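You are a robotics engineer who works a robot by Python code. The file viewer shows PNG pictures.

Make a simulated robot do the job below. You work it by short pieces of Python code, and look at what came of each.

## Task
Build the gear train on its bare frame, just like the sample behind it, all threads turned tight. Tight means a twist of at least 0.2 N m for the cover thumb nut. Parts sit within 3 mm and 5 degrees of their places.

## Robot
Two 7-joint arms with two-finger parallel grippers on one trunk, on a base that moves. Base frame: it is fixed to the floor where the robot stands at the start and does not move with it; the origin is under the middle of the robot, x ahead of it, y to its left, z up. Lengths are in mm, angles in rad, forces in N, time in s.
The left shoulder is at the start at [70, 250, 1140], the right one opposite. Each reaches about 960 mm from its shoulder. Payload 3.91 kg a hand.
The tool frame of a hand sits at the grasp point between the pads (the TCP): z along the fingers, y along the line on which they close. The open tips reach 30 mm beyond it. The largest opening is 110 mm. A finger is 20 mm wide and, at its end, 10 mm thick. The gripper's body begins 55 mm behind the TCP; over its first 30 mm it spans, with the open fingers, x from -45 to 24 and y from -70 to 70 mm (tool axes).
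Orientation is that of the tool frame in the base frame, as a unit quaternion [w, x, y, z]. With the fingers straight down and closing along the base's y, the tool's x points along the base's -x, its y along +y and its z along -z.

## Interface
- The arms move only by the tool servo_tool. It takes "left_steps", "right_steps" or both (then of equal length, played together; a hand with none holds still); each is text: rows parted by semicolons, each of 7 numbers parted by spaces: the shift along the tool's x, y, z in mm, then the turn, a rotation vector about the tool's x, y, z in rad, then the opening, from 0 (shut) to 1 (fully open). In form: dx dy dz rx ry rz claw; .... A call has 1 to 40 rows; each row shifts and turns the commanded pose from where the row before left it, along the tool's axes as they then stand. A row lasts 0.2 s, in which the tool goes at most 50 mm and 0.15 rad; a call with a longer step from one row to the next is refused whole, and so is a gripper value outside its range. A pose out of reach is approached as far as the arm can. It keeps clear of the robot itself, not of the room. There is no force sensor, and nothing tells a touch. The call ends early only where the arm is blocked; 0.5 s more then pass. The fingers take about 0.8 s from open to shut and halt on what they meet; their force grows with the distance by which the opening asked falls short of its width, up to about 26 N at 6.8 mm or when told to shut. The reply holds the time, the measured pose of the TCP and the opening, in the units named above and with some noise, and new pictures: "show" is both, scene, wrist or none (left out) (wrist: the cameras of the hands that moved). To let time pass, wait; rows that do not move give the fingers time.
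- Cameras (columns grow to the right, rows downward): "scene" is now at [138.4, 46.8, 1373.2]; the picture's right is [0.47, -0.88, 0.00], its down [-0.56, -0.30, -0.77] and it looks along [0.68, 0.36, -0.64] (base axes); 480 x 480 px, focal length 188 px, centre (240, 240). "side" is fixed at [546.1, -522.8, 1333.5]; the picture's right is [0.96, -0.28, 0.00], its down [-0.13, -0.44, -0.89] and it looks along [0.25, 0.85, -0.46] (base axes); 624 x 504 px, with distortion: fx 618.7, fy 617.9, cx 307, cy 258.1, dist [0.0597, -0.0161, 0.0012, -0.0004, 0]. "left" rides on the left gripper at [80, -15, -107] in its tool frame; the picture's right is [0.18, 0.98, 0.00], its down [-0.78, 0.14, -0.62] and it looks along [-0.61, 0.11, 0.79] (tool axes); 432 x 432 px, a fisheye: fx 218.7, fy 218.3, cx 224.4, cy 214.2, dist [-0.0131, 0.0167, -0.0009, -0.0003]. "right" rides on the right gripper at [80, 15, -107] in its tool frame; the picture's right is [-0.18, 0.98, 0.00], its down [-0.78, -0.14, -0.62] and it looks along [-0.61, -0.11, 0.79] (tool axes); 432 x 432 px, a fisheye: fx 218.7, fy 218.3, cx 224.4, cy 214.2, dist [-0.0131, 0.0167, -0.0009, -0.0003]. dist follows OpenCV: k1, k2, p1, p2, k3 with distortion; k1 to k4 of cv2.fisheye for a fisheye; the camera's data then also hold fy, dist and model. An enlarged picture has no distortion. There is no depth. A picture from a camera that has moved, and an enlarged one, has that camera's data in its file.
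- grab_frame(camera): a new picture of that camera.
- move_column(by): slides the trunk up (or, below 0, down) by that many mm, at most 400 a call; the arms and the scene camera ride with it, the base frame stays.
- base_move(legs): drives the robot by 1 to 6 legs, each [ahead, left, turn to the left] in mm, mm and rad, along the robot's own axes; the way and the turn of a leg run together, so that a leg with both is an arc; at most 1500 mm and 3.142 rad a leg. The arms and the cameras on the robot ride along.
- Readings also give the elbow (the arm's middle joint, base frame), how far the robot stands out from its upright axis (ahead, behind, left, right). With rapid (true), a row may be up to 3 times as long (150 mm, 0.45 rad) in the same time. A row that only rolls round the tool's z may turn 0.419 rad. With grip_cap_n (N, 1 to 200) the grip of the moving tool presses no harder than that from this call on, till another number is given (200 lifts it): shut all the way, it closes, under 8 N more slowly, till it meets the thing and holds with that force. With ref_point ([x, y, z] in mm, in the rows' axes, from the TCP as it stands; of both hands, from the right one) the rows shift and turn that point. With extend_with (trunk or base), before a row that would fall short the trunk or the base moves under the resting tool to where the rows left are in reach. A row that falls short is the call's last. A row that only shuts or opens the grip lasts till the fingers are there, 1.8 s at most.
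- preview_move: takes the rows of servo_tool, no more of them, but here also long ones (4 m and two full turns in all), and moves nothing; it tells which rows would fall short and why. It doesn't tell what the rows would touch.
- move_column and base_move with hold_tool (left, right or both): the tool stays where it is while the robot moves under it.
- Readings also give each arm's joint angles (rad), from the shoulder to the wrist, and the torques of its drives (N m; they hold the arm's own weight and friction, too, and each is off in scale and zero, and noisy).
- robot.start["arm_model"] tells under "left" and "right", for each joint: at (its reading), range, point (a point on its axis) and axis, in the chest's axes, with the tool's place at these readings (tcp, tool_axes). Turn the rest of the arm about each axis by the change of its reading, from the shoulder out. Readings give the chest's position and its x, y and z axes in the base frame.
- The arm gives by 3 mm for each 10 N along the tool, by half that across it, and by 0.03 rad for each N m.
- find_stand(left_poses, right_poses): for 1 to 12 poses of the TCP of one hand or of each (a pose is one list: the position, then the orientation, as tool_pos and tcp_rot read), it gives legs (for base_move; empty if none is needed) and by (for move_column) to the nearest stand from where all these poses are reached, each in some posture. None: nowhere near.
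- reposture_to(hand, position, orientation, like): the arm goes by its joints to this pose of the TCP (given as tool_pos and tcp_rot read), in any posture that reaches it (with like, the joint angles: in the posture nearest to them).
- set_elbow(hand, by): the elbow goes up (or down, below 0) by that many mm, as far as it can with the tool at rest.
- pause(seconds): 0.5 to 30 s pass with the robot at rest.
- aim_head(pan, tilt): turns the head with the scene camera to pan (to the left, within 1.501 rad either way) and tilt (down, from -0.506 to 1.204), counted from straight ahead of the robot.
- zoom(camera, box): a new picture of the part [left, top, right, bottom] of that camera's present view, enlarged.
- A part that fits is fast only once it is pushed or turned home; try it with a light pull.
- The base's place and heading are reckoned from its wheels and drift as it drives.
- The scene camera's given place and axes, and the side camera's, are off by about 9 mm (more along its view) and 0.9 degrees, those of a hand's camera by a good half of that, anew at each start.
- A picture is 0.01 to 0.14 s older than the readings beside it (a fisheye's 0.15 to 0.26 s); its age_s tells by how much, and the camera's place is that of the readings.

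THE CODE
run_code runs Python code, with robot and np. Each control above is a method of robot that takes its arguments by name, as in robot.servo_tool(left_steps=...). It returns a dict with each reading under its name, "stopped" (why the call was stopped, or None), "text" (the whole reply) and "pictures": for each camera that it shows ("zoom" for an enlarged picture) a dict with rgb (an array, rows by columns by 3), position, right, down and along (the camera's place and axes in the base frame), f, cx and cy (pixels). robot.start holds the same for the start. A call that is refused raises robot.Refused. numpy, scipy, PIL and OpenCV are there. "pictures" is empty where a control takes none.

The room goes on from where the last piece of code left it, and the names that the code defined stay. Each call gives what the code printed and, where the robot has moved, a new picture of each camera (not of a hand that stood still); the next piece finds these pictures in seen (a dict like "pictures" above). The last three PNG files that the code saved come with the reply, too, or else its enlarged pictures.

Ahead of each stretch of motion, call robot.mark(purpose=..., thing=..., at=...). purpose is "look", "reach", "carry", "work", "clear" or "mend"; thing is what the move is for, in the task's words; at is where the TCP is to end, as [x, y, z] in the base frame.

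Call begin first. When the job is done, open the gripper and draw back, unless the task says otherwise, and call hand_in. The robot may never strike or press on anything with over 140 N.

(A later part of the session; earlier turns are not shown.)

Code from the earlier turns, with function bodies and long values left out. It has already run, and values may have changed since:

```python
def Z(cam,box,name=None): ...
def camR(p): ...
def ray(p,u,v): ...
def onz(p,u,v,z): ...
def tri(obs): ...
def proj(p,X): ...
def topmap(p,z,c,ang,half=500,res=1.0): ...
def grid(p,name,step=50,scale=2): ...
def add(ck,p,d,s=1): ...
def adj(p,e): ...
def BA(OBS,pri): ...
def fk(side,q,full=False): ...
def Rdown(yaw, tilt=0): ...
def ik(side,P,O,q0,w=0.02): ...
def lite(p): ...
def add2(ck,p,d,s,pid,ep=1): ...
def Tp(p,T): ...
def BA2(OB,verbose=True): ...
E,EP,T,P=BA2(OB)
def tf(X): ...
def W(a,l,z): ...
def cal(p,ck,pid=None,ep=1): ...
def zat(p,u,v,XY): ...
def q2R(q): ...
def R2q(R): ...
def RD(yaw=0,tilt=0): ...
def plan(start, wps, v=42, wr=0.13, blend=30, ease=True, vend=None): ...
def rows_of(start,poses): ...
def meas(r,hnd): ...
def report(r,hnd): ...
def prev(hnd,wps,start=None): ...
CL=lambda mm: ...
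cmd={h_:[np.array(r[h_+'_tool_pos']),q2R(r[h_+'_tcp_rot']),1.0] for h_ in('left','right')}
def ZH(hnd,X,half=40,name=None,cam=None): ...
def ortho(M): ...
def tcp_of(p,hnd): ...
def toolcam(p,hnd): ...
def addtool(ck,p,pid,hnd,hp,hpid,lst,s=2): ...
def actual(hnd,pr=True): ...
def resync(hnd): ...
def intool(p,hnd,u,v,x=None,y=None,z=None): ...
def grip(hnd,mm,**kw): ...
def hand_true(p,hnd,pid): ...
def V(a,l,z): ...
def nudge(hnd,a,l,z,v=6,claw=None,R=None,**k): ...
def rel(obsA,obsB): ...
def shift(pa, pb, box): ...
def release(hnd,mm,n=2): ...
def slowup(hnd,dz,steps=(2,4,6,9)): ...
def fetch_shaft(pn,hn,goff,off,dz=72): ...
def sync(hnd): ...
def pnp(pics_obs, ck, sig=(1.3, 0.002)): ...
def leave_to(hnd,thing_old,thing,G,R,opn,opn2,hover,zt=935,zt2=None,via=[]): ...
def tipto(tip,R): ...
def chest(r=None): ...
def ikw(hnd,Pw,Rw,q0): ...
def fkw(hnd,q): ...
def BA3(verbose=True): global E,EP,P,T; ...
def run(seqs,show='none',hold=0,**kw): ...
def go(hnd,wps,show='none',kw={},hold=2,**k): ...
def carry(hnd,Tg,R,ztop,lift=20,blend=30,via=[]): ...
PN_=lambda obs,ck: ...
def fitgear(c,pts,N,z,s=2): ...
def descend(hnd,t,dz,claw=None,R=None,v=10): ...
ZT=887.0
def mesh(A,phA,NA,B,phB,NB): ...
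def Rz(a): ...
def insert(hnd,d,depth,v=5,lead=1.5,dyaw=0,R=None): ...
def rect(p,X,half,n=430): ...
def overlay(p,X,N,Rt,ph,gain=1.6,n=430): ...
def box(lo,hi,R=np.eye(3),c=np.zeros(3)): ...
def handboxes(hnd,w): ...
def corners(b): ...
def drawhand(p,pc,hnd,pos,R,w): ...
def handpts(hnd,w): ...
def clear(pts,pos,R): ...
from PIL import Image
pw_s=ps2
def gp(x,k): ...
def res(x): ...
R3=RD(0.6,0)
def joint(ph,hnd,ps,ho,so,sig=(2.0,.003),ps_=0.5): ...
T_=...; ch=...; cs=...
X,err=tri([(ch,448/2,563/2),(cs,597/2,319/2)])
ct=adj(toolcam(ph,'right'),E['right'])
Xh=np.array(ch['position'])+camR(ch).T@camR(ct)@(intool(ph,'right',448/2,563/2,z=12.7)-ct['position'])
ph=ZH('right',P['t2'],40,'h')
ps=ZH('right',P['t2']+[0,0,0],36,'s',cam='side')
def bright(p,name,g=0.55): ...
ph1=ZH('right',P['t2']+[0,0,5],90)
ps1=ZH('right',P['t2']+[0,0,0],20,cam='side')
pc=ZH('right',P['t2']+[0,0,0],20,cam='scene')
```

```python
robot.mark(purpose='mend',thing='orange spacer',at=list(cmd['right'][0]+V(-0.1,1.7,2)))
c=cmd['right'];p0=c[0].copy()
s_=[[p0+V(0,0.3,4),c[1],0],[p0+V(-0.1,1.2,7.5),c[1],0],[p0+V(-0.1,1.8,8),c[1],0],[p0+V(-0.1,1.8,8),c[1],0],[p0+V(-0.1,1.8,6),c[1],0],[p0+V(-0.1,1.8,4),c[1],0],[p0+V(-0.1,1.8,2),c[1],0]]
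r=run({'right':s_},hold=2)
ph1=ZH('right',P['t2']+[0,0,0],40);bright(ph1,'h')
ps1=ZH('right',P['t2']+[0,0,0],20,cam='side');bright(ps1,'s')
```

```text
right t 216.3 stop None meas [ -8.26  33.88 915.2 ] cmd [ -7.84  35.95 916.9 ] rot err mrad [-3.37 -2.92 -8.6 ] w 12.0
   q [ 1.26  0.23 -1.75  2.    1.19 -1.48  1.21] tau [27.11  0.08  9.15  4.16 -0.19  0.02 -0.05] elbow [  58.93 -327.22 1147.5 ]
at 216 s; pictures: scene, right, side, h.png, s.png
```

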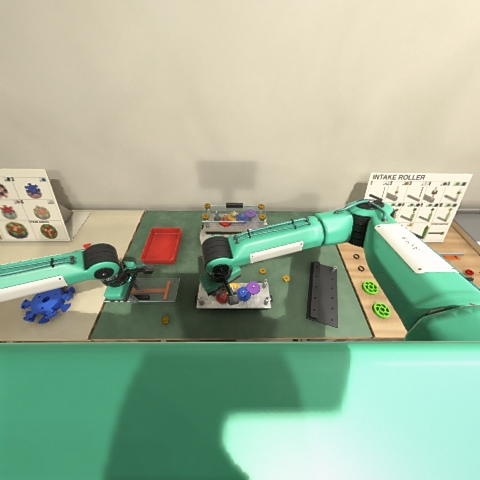

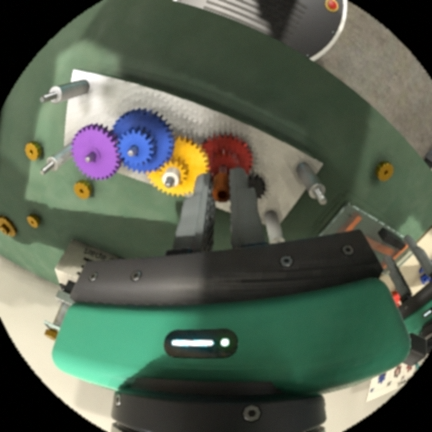

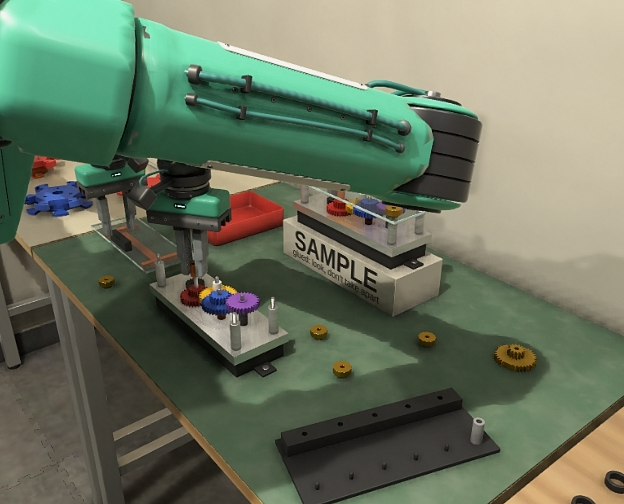

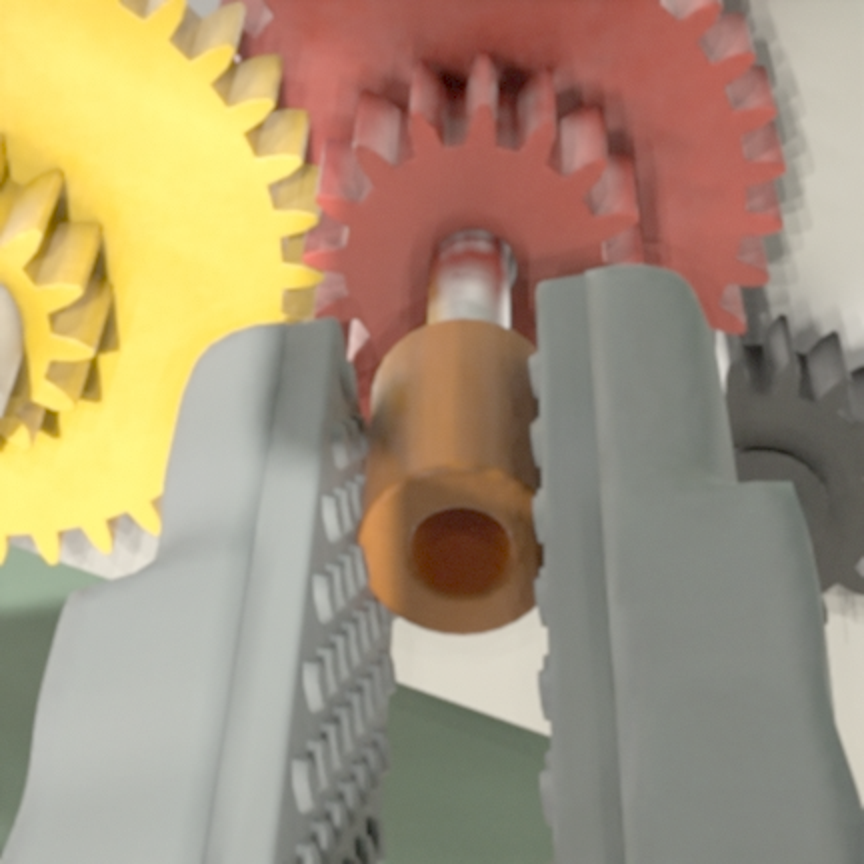

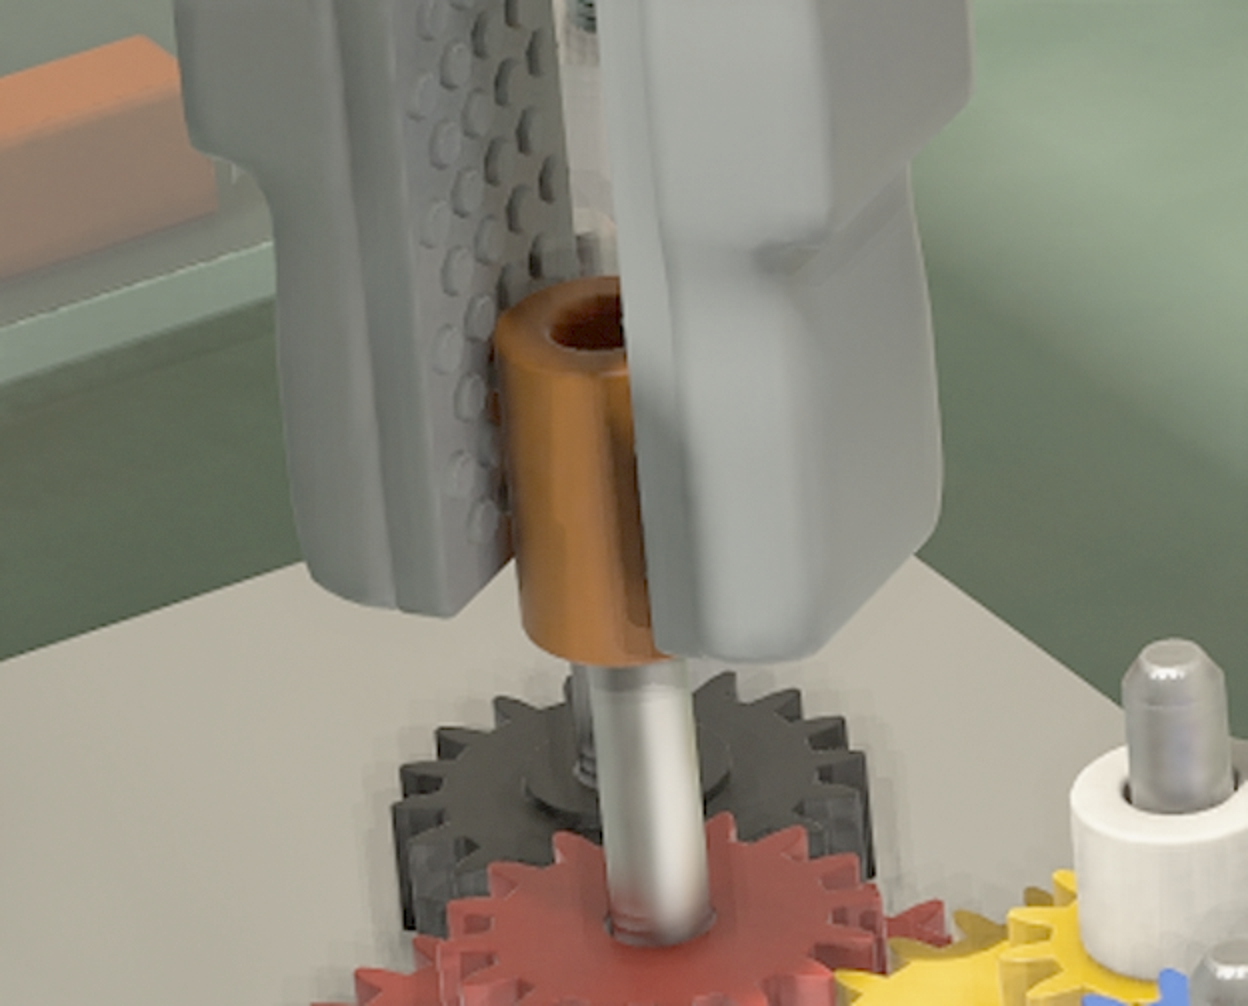

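```python
cs=cal(ps1,'side');zt_,er=zat(cs,610/2,323/2,P['t2']);print(zt_,er)
robot.mark(purpose='carry',thing='orange spacer',at=list(cmd['right'][0]+V(0,0.6,-(zt_-878.4))))
r=nudge('right',0.2,0.7,-(zt_-878.6),v=7,hold=0)
Xg=onz(cal(pw_s,'side'),0,0,834.7)
G=np.r_[P['g2'][:2],842.7]+V(2,1,0)
leave_to('right','orange spacer','grey spacer',G,RD(0.6,0),21,28,34,zt=922,zt2=915,via=[(W(25,-150,942),RD(0.6,0),CL(25))])
ph=ZH('right',P['g2'],55,'h');ps=ZH('right',P['t3']+[0,0,-15],42,'s',cam='side');ps2=ZH('right',P['g2']+[0,0,0],42,'s2',cam='side')
```

```text
899.39 0.2
right t 217.7 stop None meas [ -8.06  35.2  895.4 ] cmd [ -7.64  36.65 896.11] rot err mrad [-3.37 -2.92 -8.6 ] w 12.0
   q [ 1.24  0.23 -1.78  1.97  1.16 -1.45  1.2 ] tau [26.49 -2.28  8.49  4.9  -0.28  0.06 -0.18] elbow [  55.12 -328.41 1137.2 ]
right t 218.3 stop None meas [ -8.16  35.24 895.7 ] cmd [ -7.64  36.65 896.11] rot err mrad [-5.59 -1.17 -8.6 ] w 20.8
   q [ 1.24  0.23 -1.78  1.97  1.16 -1.45  1.2 ] tau [27.34 -2.46  8.2   4.2  -0.33 -0.11 -0.08] elbow [  55.12 -328.41 1137.2 ]
right t 222.7 stop None meas [ 112.11 -401.65  875.  ] cmd [ 113.42 -399.33  876.7 ] rot err mrad [-5.74 -2.66 -2.23] w 26.9
   q [ 1.29  1.17 -1.78  1.85  1.31 -1.16  0.15] tau [21.87  4.07  9.54  2.6  -0.28 -0.08 -0.09] elbow [-152.41 -614.16 1220.8 ]
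  sync [-1.89 -1.8  -0.94] [-4.59 -3.55 -1.57] diff [ 1.14 -1.05 -1.52]
at 223 s; pictures: scene, right, side, h.png, s.png, s2.png
```

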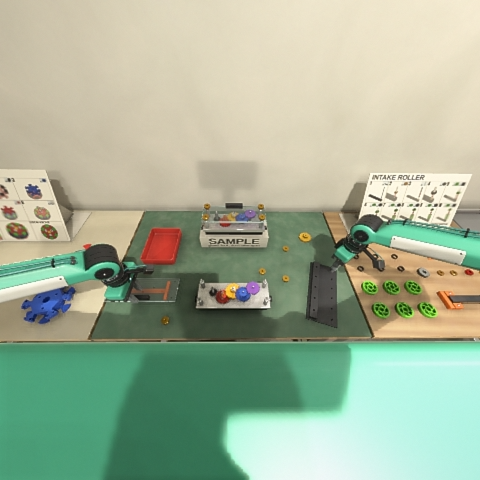

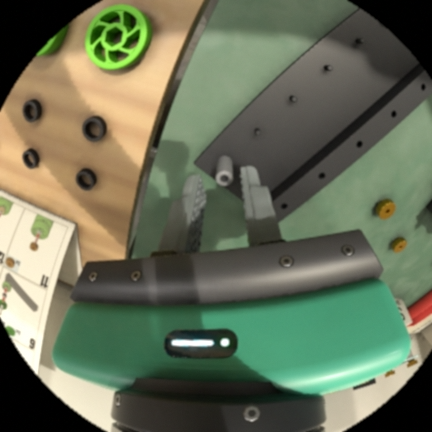

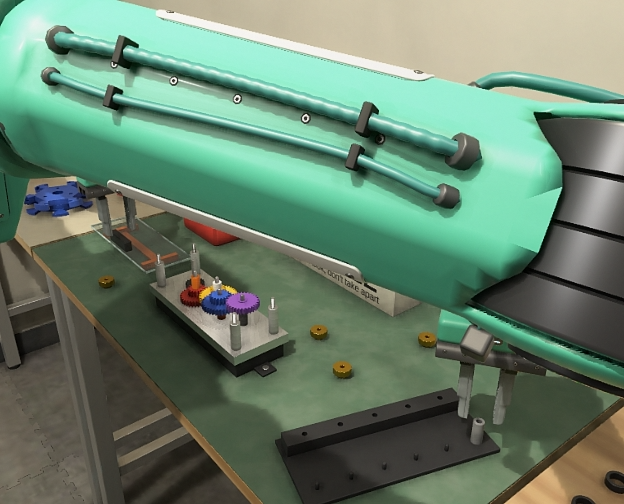

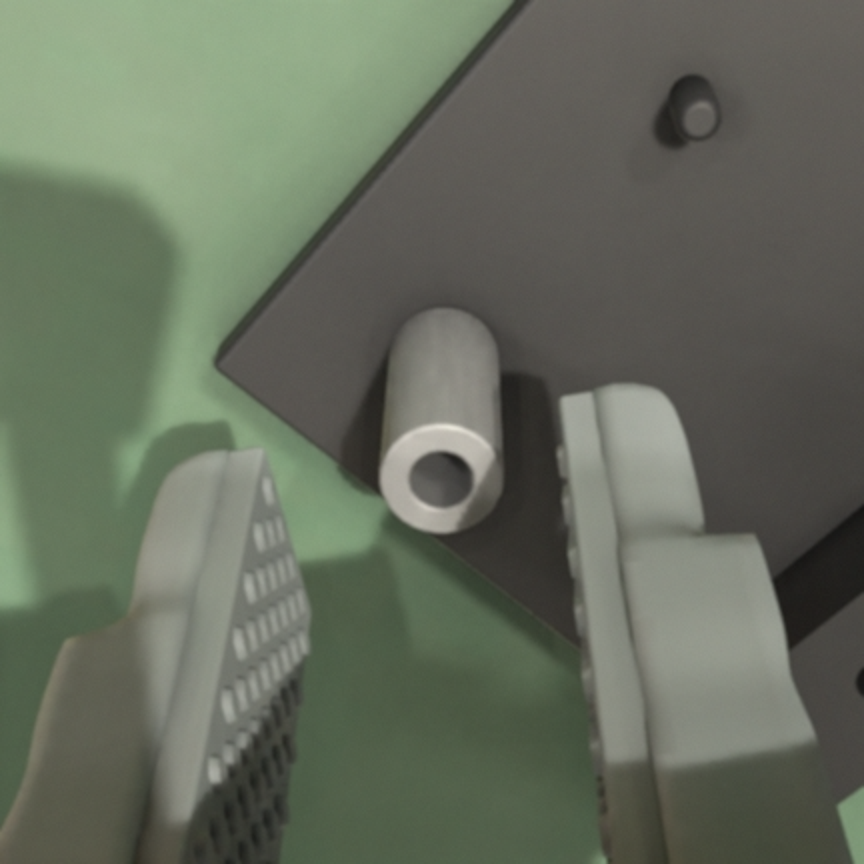

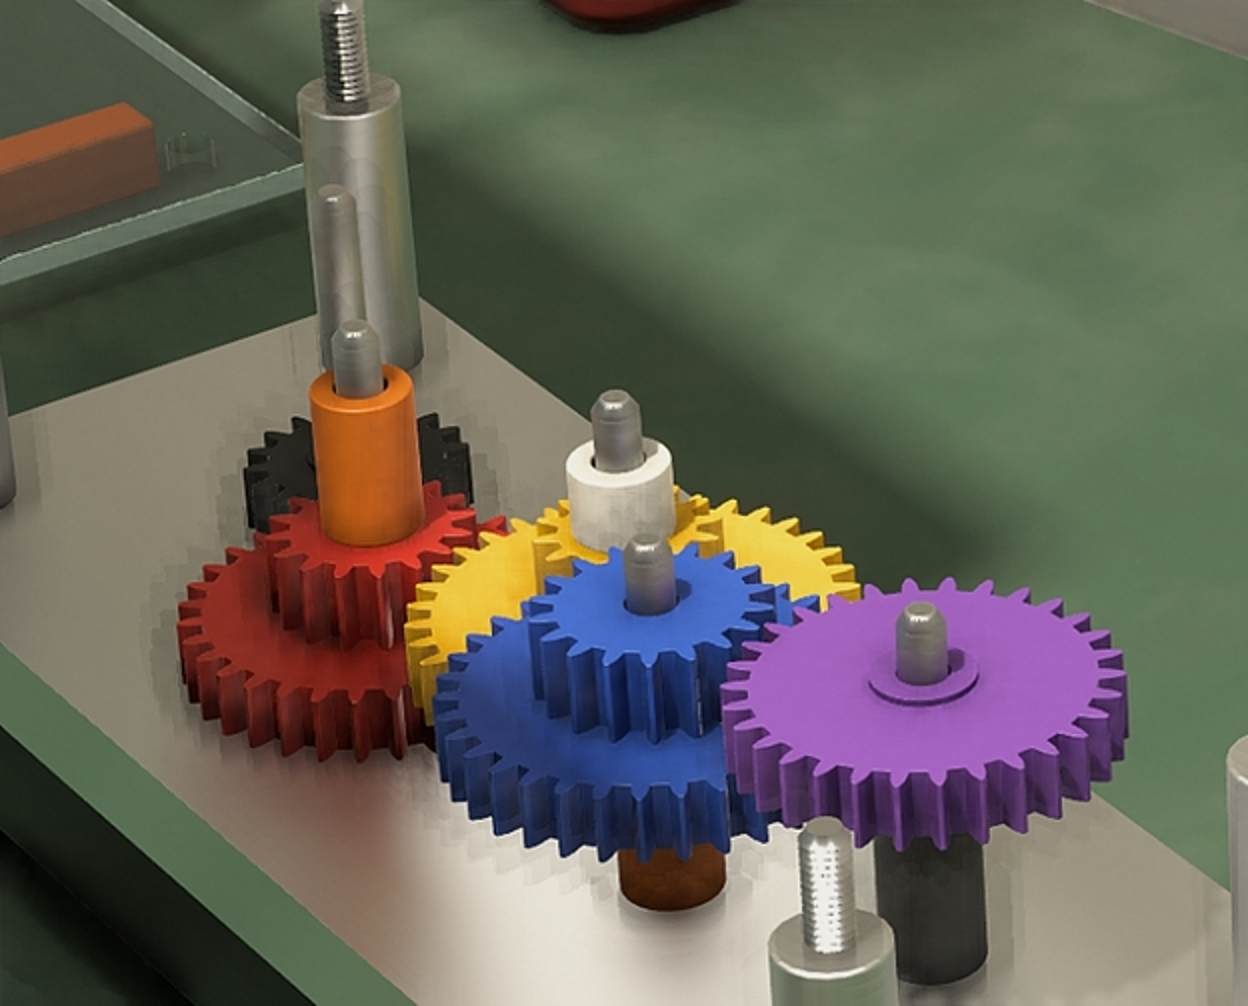

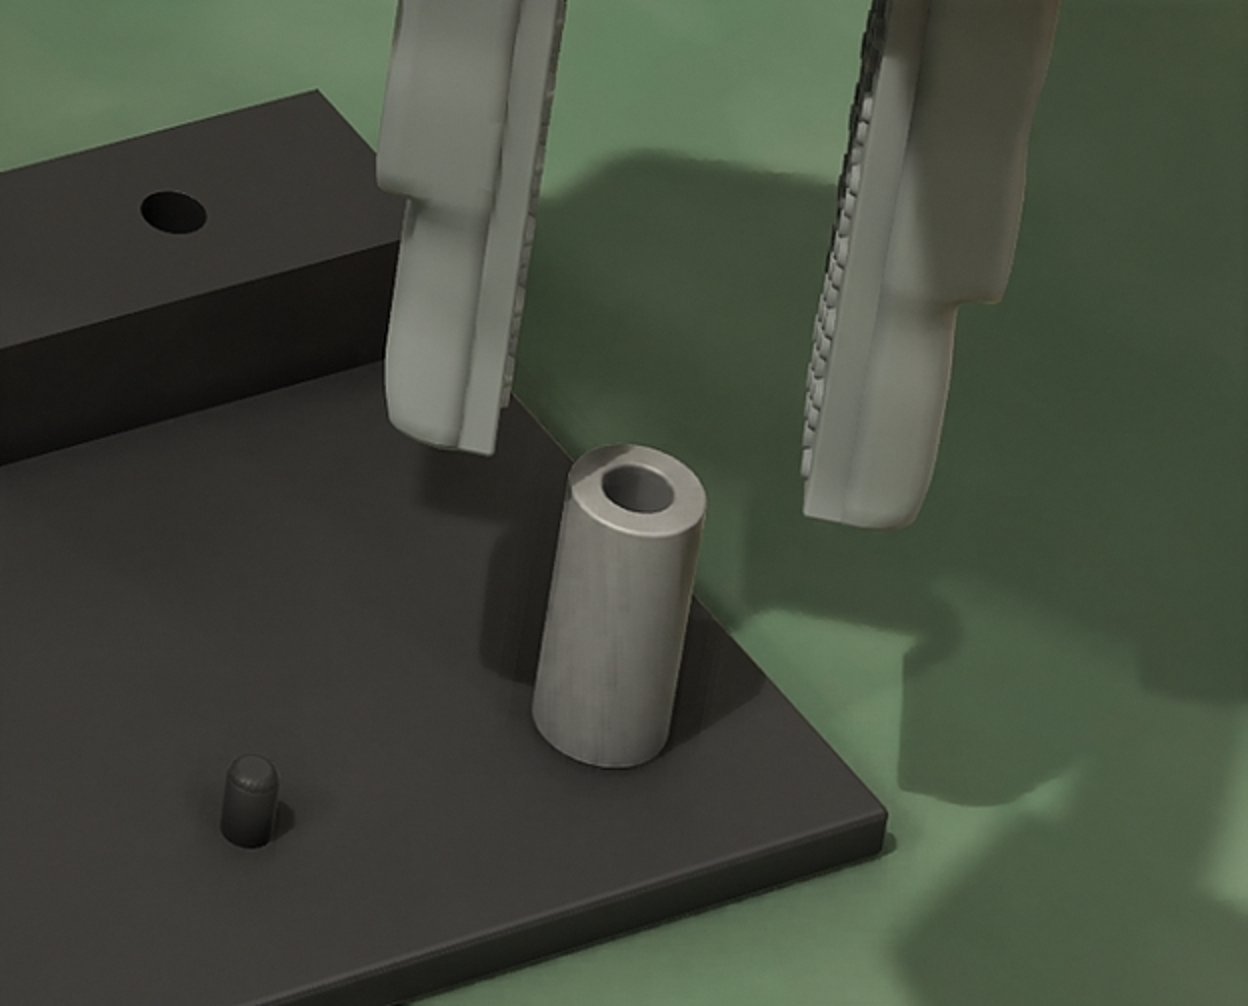

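```python
X,er=tri([(cal(ph,'right'),441/2,479/2),(cal(ps2,'side'),637.5/2,489/2)]);print(tf(X),er)
zt_=cmd['right'][0][2]-834.7
t=intool(ph,'right',441/2,479/2,z=zt_);print(t,np.linalg.norm(intool(ph,'right',379.5/2,479/2,z=zt_)-intool(ph,'right',503/2,479/2,z=zt_)))
robot.mark(purpose='reach',thing='grey spacer',at=list(np.r_[X[:2],841]))
r=descend('right',[t[0],t[1],0],zt_-6.5,claw=24,R=RD(0.6,0))
r=grip('right',0)
ph=ZH('right',P['g2']+[0,0,-10],45,'h');ps2=ZH('right',P['g2']+[0,0,0],42,'s2',cam='side')
```

```text
[ 113.99 -398.98  834.22] [0.7 0.7]
[-2.54  0.7  41.06] 12.969705360943768
right t 224.2 stop None meas [ 112.71 -399.85  841.7 ] cmd [ 113.24 -399.11  841.2 ] rot err mrad [ 1.99  0.22 -2.23] w 23.5
   q [ 1.24  1.13 -1.79  1.79  1.29 -1.1   0.14] tau [21.38  5.6   8.98  2.83 -0.45  0.02 -0.06] elbow [-143.34 -606.99 1208.3 ]
right t 224.8 stop None meas [ 112.55 -400.    841.7 ] cmd [ 113.24 -399.11  841.2 ] rot err mrad [ 1.76  2.21 -2.23] w 12.0
   q [ 1.24  1.13 -1.79  1.79  1.29 -1.1   0.14] tau [22.93  6.08  9.37  2.87 -0.33 -0.1  -0.04] elbow [-143.34 -606.99 1208.3 ]
at 225 s; pictures: scene, right, side, h.png, s2.png
```

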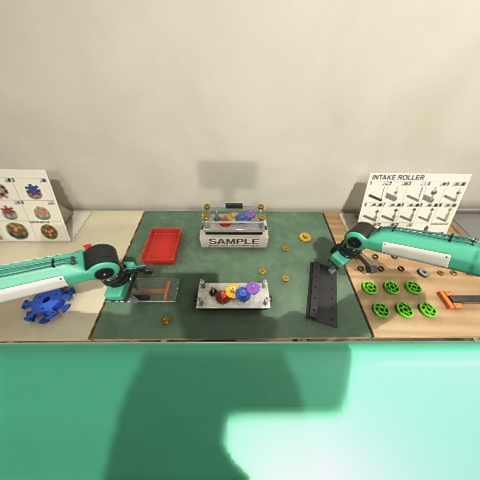

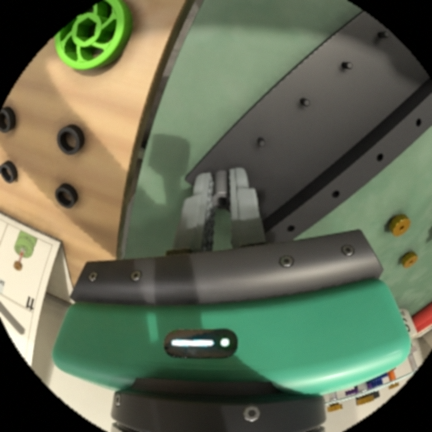

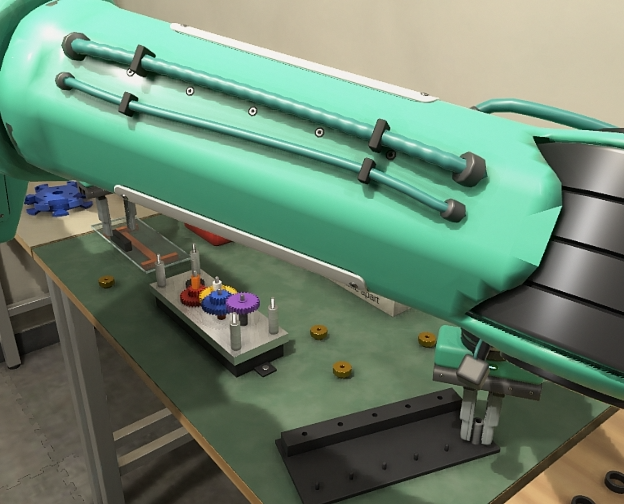

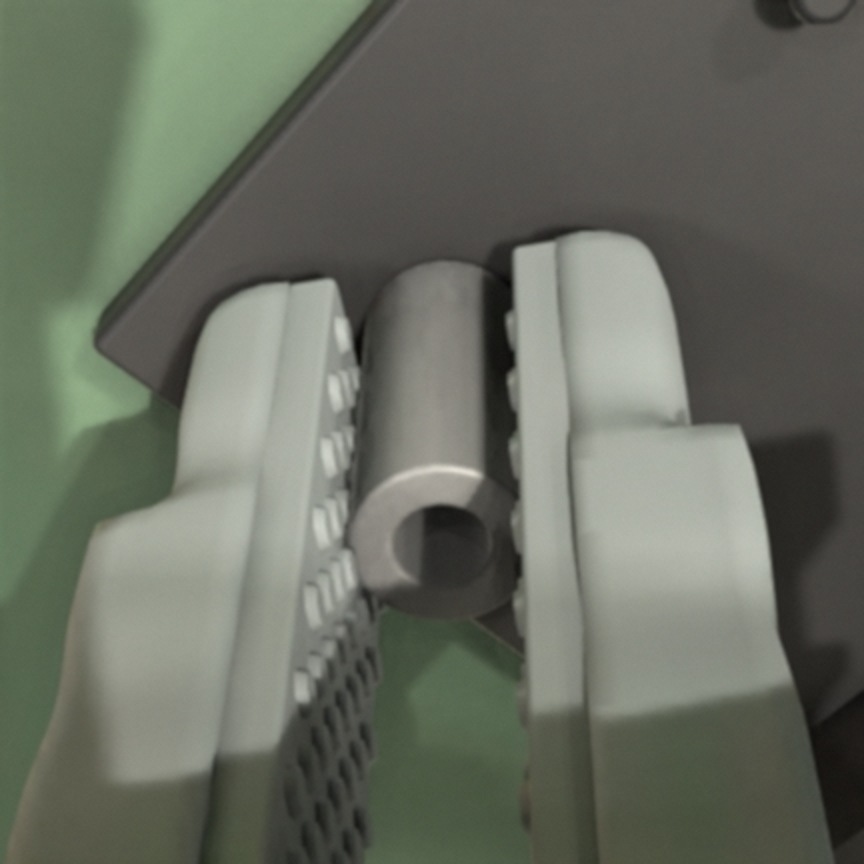

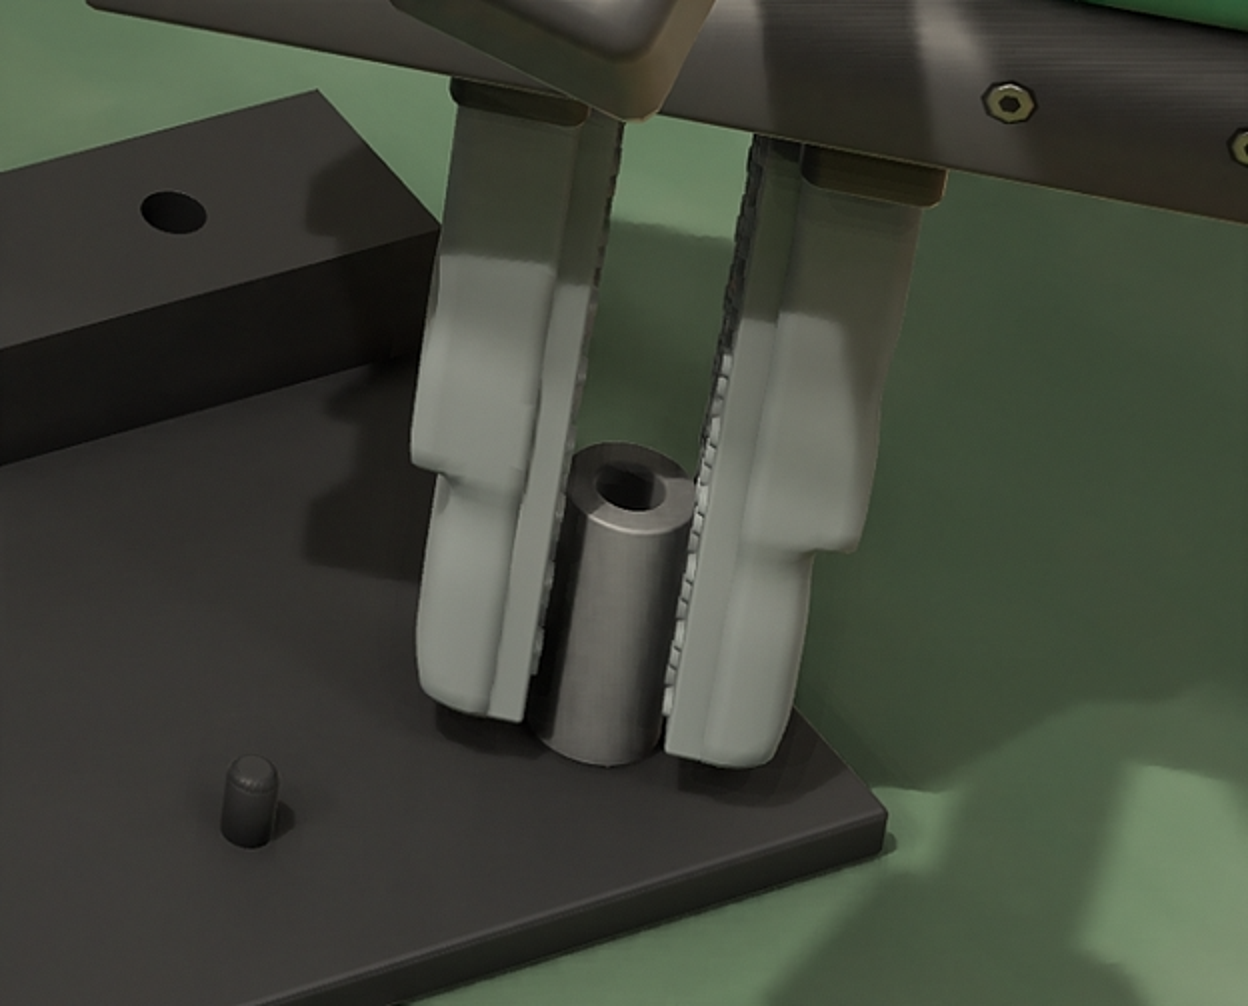

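```python
bt=intool(ph,'right',441/2,545/2,z=7);print(bt)
Tg=np.r_[P['t1'][:2]-(R3@np.r_[bt[:2],0])[:2],ZT+46]
robot.mark(purpose='carry',thing='grey spacer',at=list(np.r_[Tg[:2],885]))
s_=slowup('right',20,(3,7,10));p0=s_[-1][0]
s_+=plan(s_[-1],[(np.r_[p0[:2],915],cmd['right'][1],0),(W(45,-150,955),R3,0),(np.r_[Tg[:2],955],R3,0),(Tg,R3,0)],blend=35)
r=run({'right':s_},hold=2)
sync('right')
ph=ZH('right',P['t1']+[0,0,5],90);bright(ph,'h',0.7);ps=ZH('right',P['t1']+[0,0,12],36,cam='side');bright(ps,'s',0.7)
ph1=ZH('right',P['t1']+[0,0,5],36);bright(ph1,'h1',0.7)
for k in ['t1','t2','t3','t4','t5','sFL','sBL','sFR','sBR']: print(k,np.round(2*proj(cal(ph,'right'),P[k])),np.round(2*proj(cal(ps,'side'),P[k])))
```

```text
[ 0.44 -0.09  7.  ]
right t 229.7 stop None meas [  8.93  71.17 936.2 ] cmd [  9.23  69.98 933.  ] rot err mrad [ 1.76  2.21 -2.23] w 11.9
   q [ 1.31  0.15 -1.73  1.91  1.26 -1.48  1.19] tau [28.31 -1.45 10.01  3.89 -0.36 -0.03 -0.01] elbow [  67.74 -293.72 1169.8 ]
  sync [-0.36  1.32  2.98] [ 1.92  1.91 -2.16] diff [ 0.11 -0.27  0.45]
t1 [438. 469.] [632. 599.]
t2 [295. 319.] [654. 756.]
t3 [ 74. 321.] [959. 840.]
t4 [-120.  148.] [ 996. 1004.]
t5 [-352.  160.] [1315. 1086.]
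sFL [721. 380.] [147. 521.]
sBL [555. 635.] [639. 370.]
sFR [-892. -382.] [1202. 1342.]
sBR [-690.  185.] [1742. 1132.]
at 230 s; pictures: scene, right, side, h.png, s.png, h1.png
```

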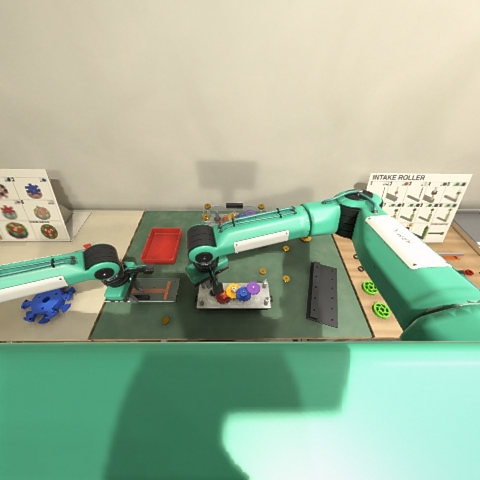

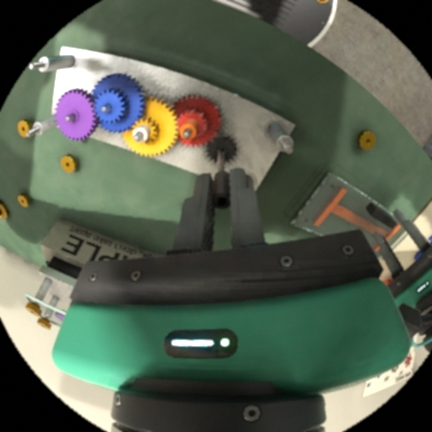

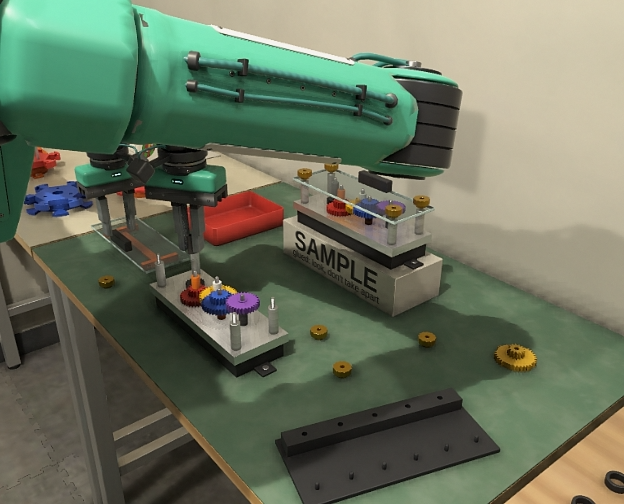

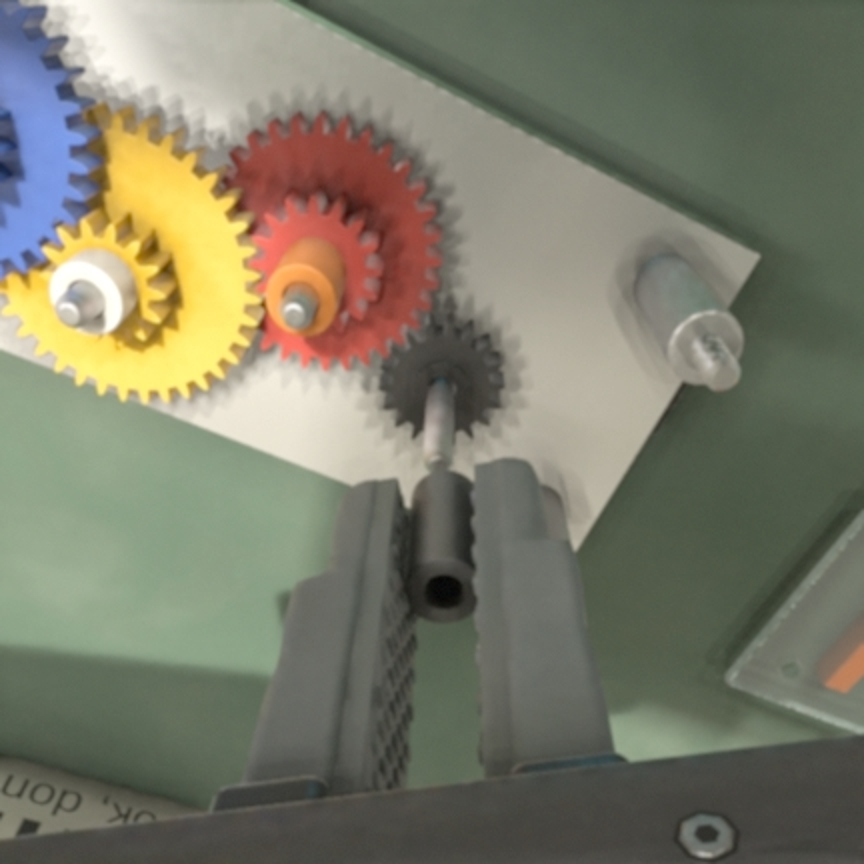

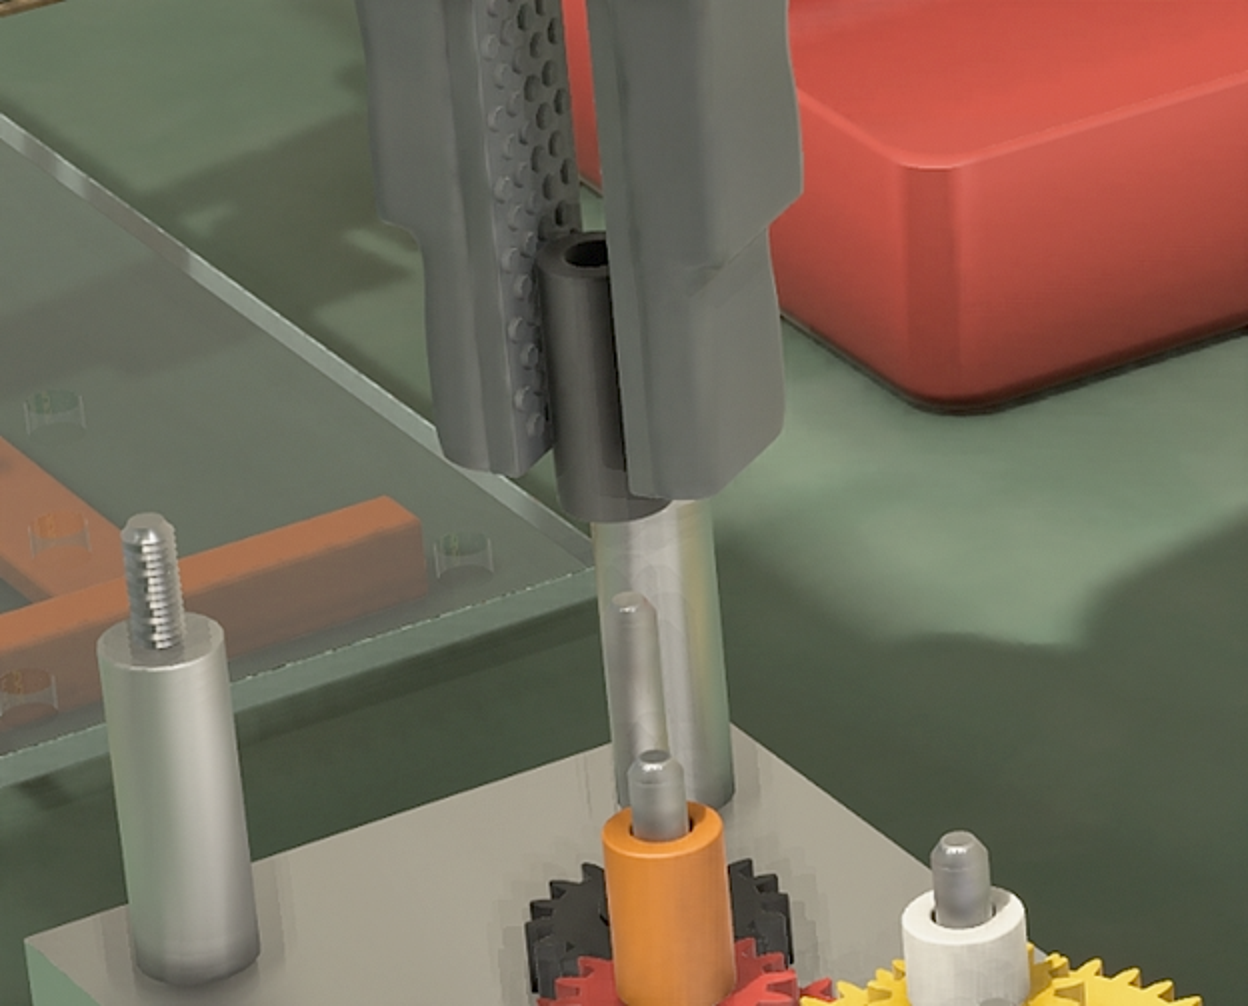

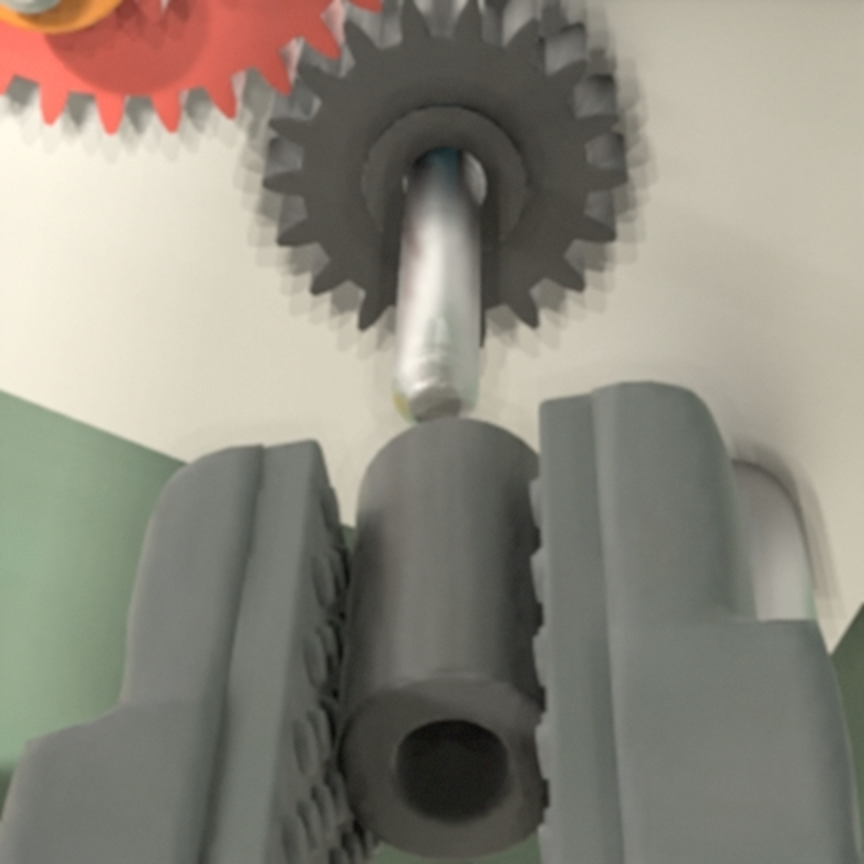

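```python
ch,cs,T_=joint(ph,'right',ps,{'t1':(436,464),'t2':(294,314),'t3':(68,314),'sFL':(724,374)},{'t1':(630,598),'t2':(655,757),'t3':(959,839)})
X,err=tri([(ch,443/2,591/2),(cs,597/2,256/2)]);print('top',tf(X),err,'d',tf(X)-tf(T_['t1']))
c1_=cal(ph1,'right')
d=rel([(c1_,453/2,503/2),(cs,618/2,494/2)],[(c1_,436/2,405/2),(cs,630/2,598/2)])
d2=rel([(c1_,453/2,770/2),(cs,597/2,256/2)],[(c1_,436/2,405/2),(cs,630/2,598/2)])
```

```text
e [0.01 0.4  1.89] [ 0.38 -0.69  0.85] rms 0.4655883719107101
{'t1': [8.8, 69.7], 't2': [-7.6, 35.2], 't3': [8.5, -0.6]}
top [  9.52  71.69 928.02] [0. 0.] d [ 0.7   2.02 41.2 ]
rel [ 0.36  1.51 12.16] [0.4 0.4] [0.3 0.3] target [  8.28  69.25 887.19]
rel [ 0.95  2.22 40.86] [0.2 0.2] [0.3 0.3] target [  8.28  69.25 887.19]
at 230 s; pictures: none, as the robot has not moved
```

```python
r=insert('right',(0.4,1.35,11.3),5,v=3,lead=2.5)
ph1=ZH('right',P['t1']+[0,0,0],36);bright(ph1,'h',0.7)
ps=ZH('right',P['t1']+[0,0,5],30,cam='side');bright(ps,'s',0.7)
print(2*proj(cal(ps,'side'),np.r_[P['t1'][:2],912]))
```

```text
right t 231.4 stop None meas [ 11.45  68.02 918.8 ] cmd [  8.48  69.95 919.68] rot err mrad [-0.16  0.31 -0.07] w 11.9
   q [ 1.29  0.15 -1.75  1.89  1.24 -1.46  1.18] tau [28.7  -1.19  9.53  3.99 -0.35 -0.07 -0.15] elbow [  64.24 -298.25 1160.2 ]
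[605.58 306.52]
at 231 s; pictures: scene, right, side, h.png, s.png
```

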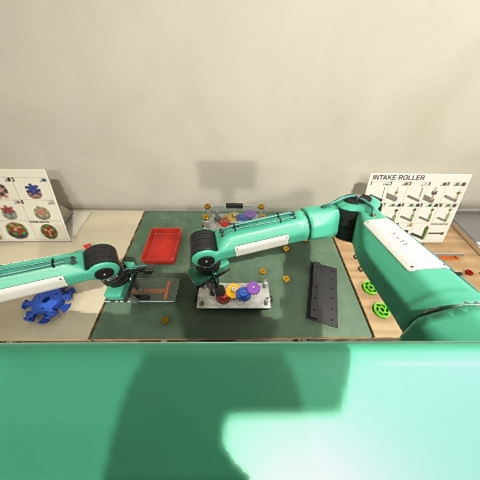

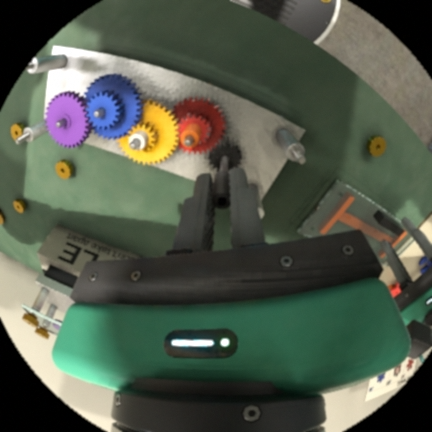

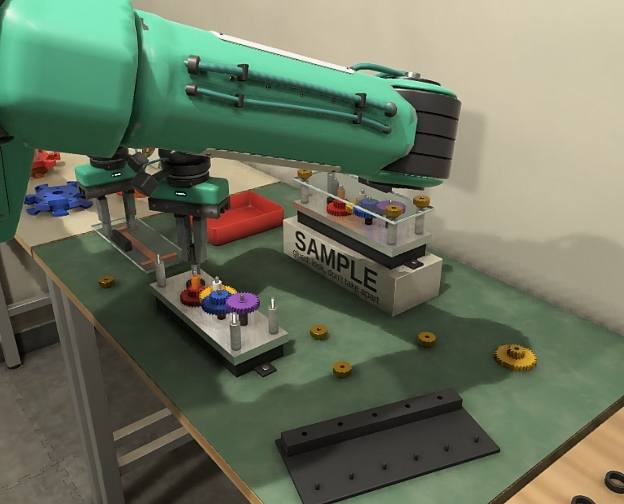

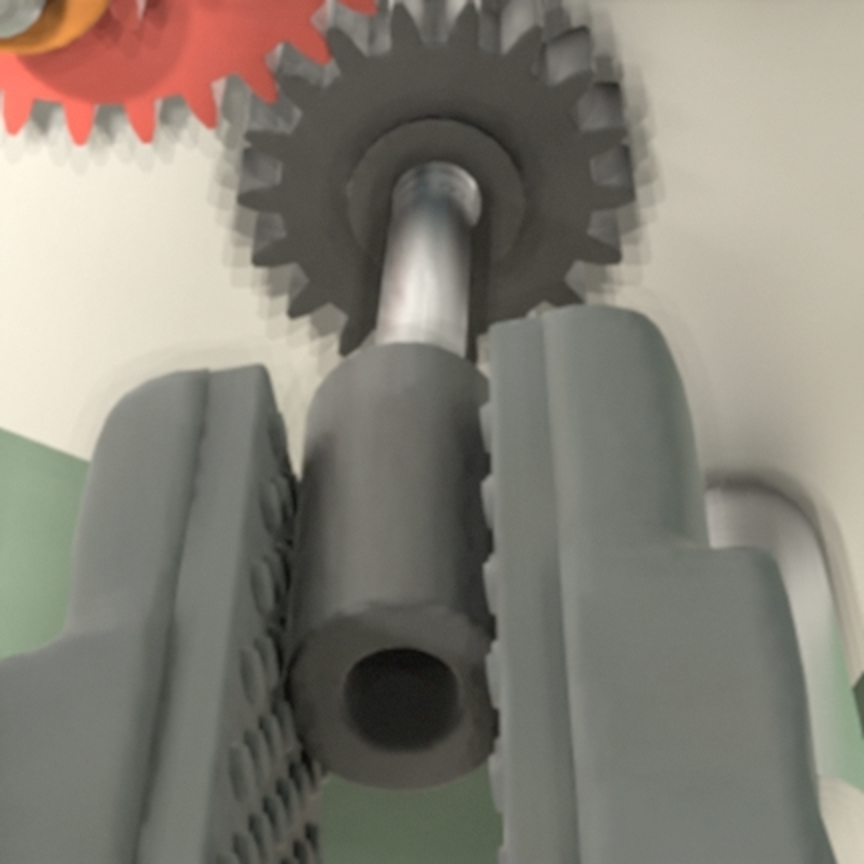

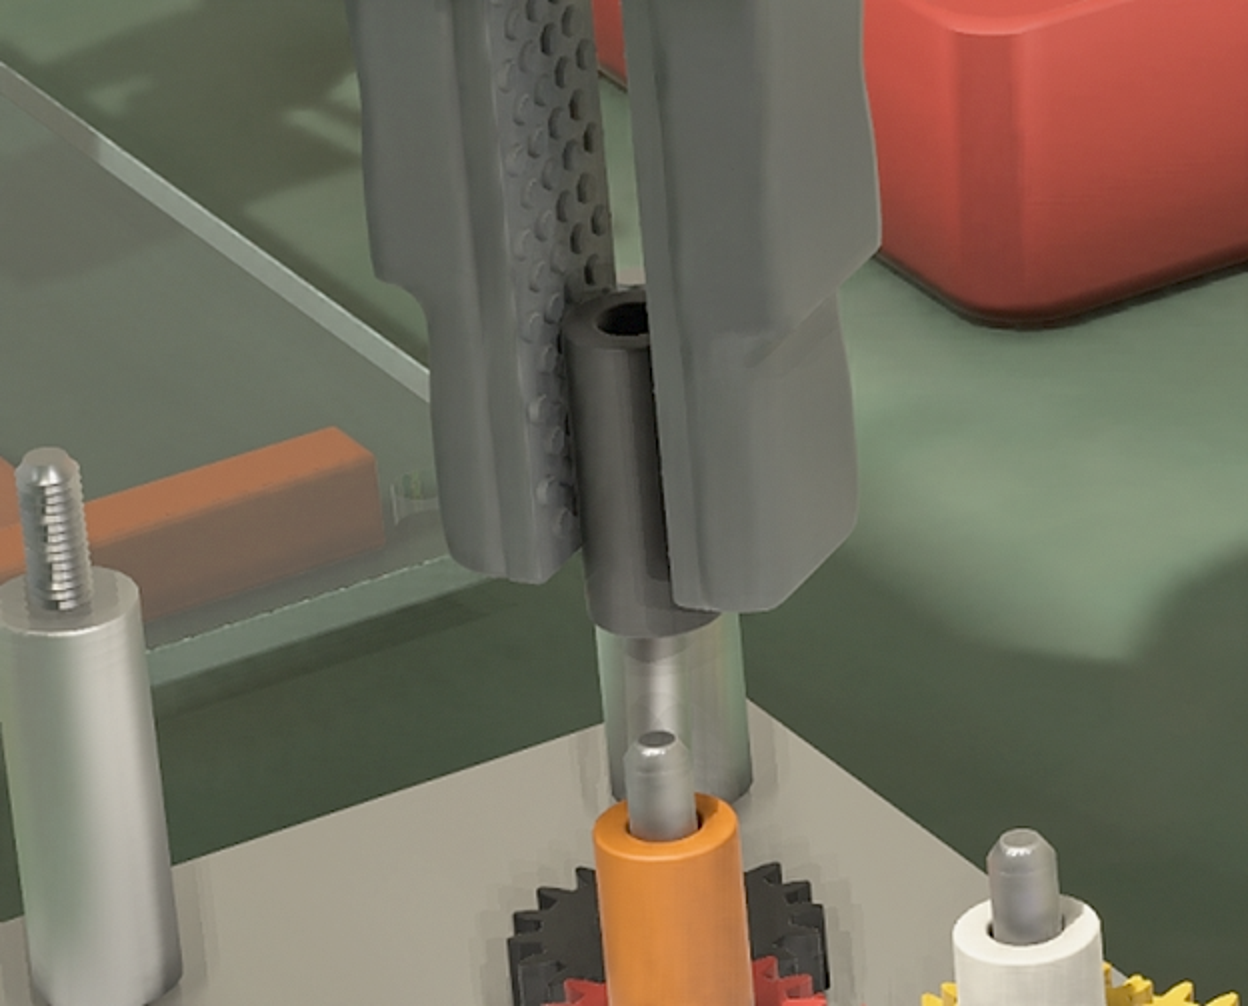

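```python
c=cmd['right'];p0=c[0].copy()
r=go('right',[(p0+V(-1.8,1.7,-3),c[1],0),(p0+V(-1.8,1.8,-31.5),c[1],0)],v=7,blend=2)
ph1=ZH('right',P['t1']+[0,0,-10],45);bright(ph1,'h',0.7)
ps=ZH('right',P['t1']+[0,0,-10],36,cam='side');bright(ps,'s',0.7)
print(2*proj(cal(ps,'side'),np.r_[P['t1'][:2],878.4]))
```

```text
right t 233.3 stop None meas [  7.14  70.16 888.  ] cmd [  6.68  71.75 888.18] rot err mrad [-0.16  0.31 -0.07] w 11.9
   q [ 1.24  0.14 -1.78  1.85  1.19 -1.42  1.17] tau [28.17 -3.12  9.21  4.22 -0.21  0.01 -0.03] elbow [  61.18 -292.64 1140.8 ]
[621.22 489.49]
at 233 s; pictures: scene, right, side, h.png, s.png
```

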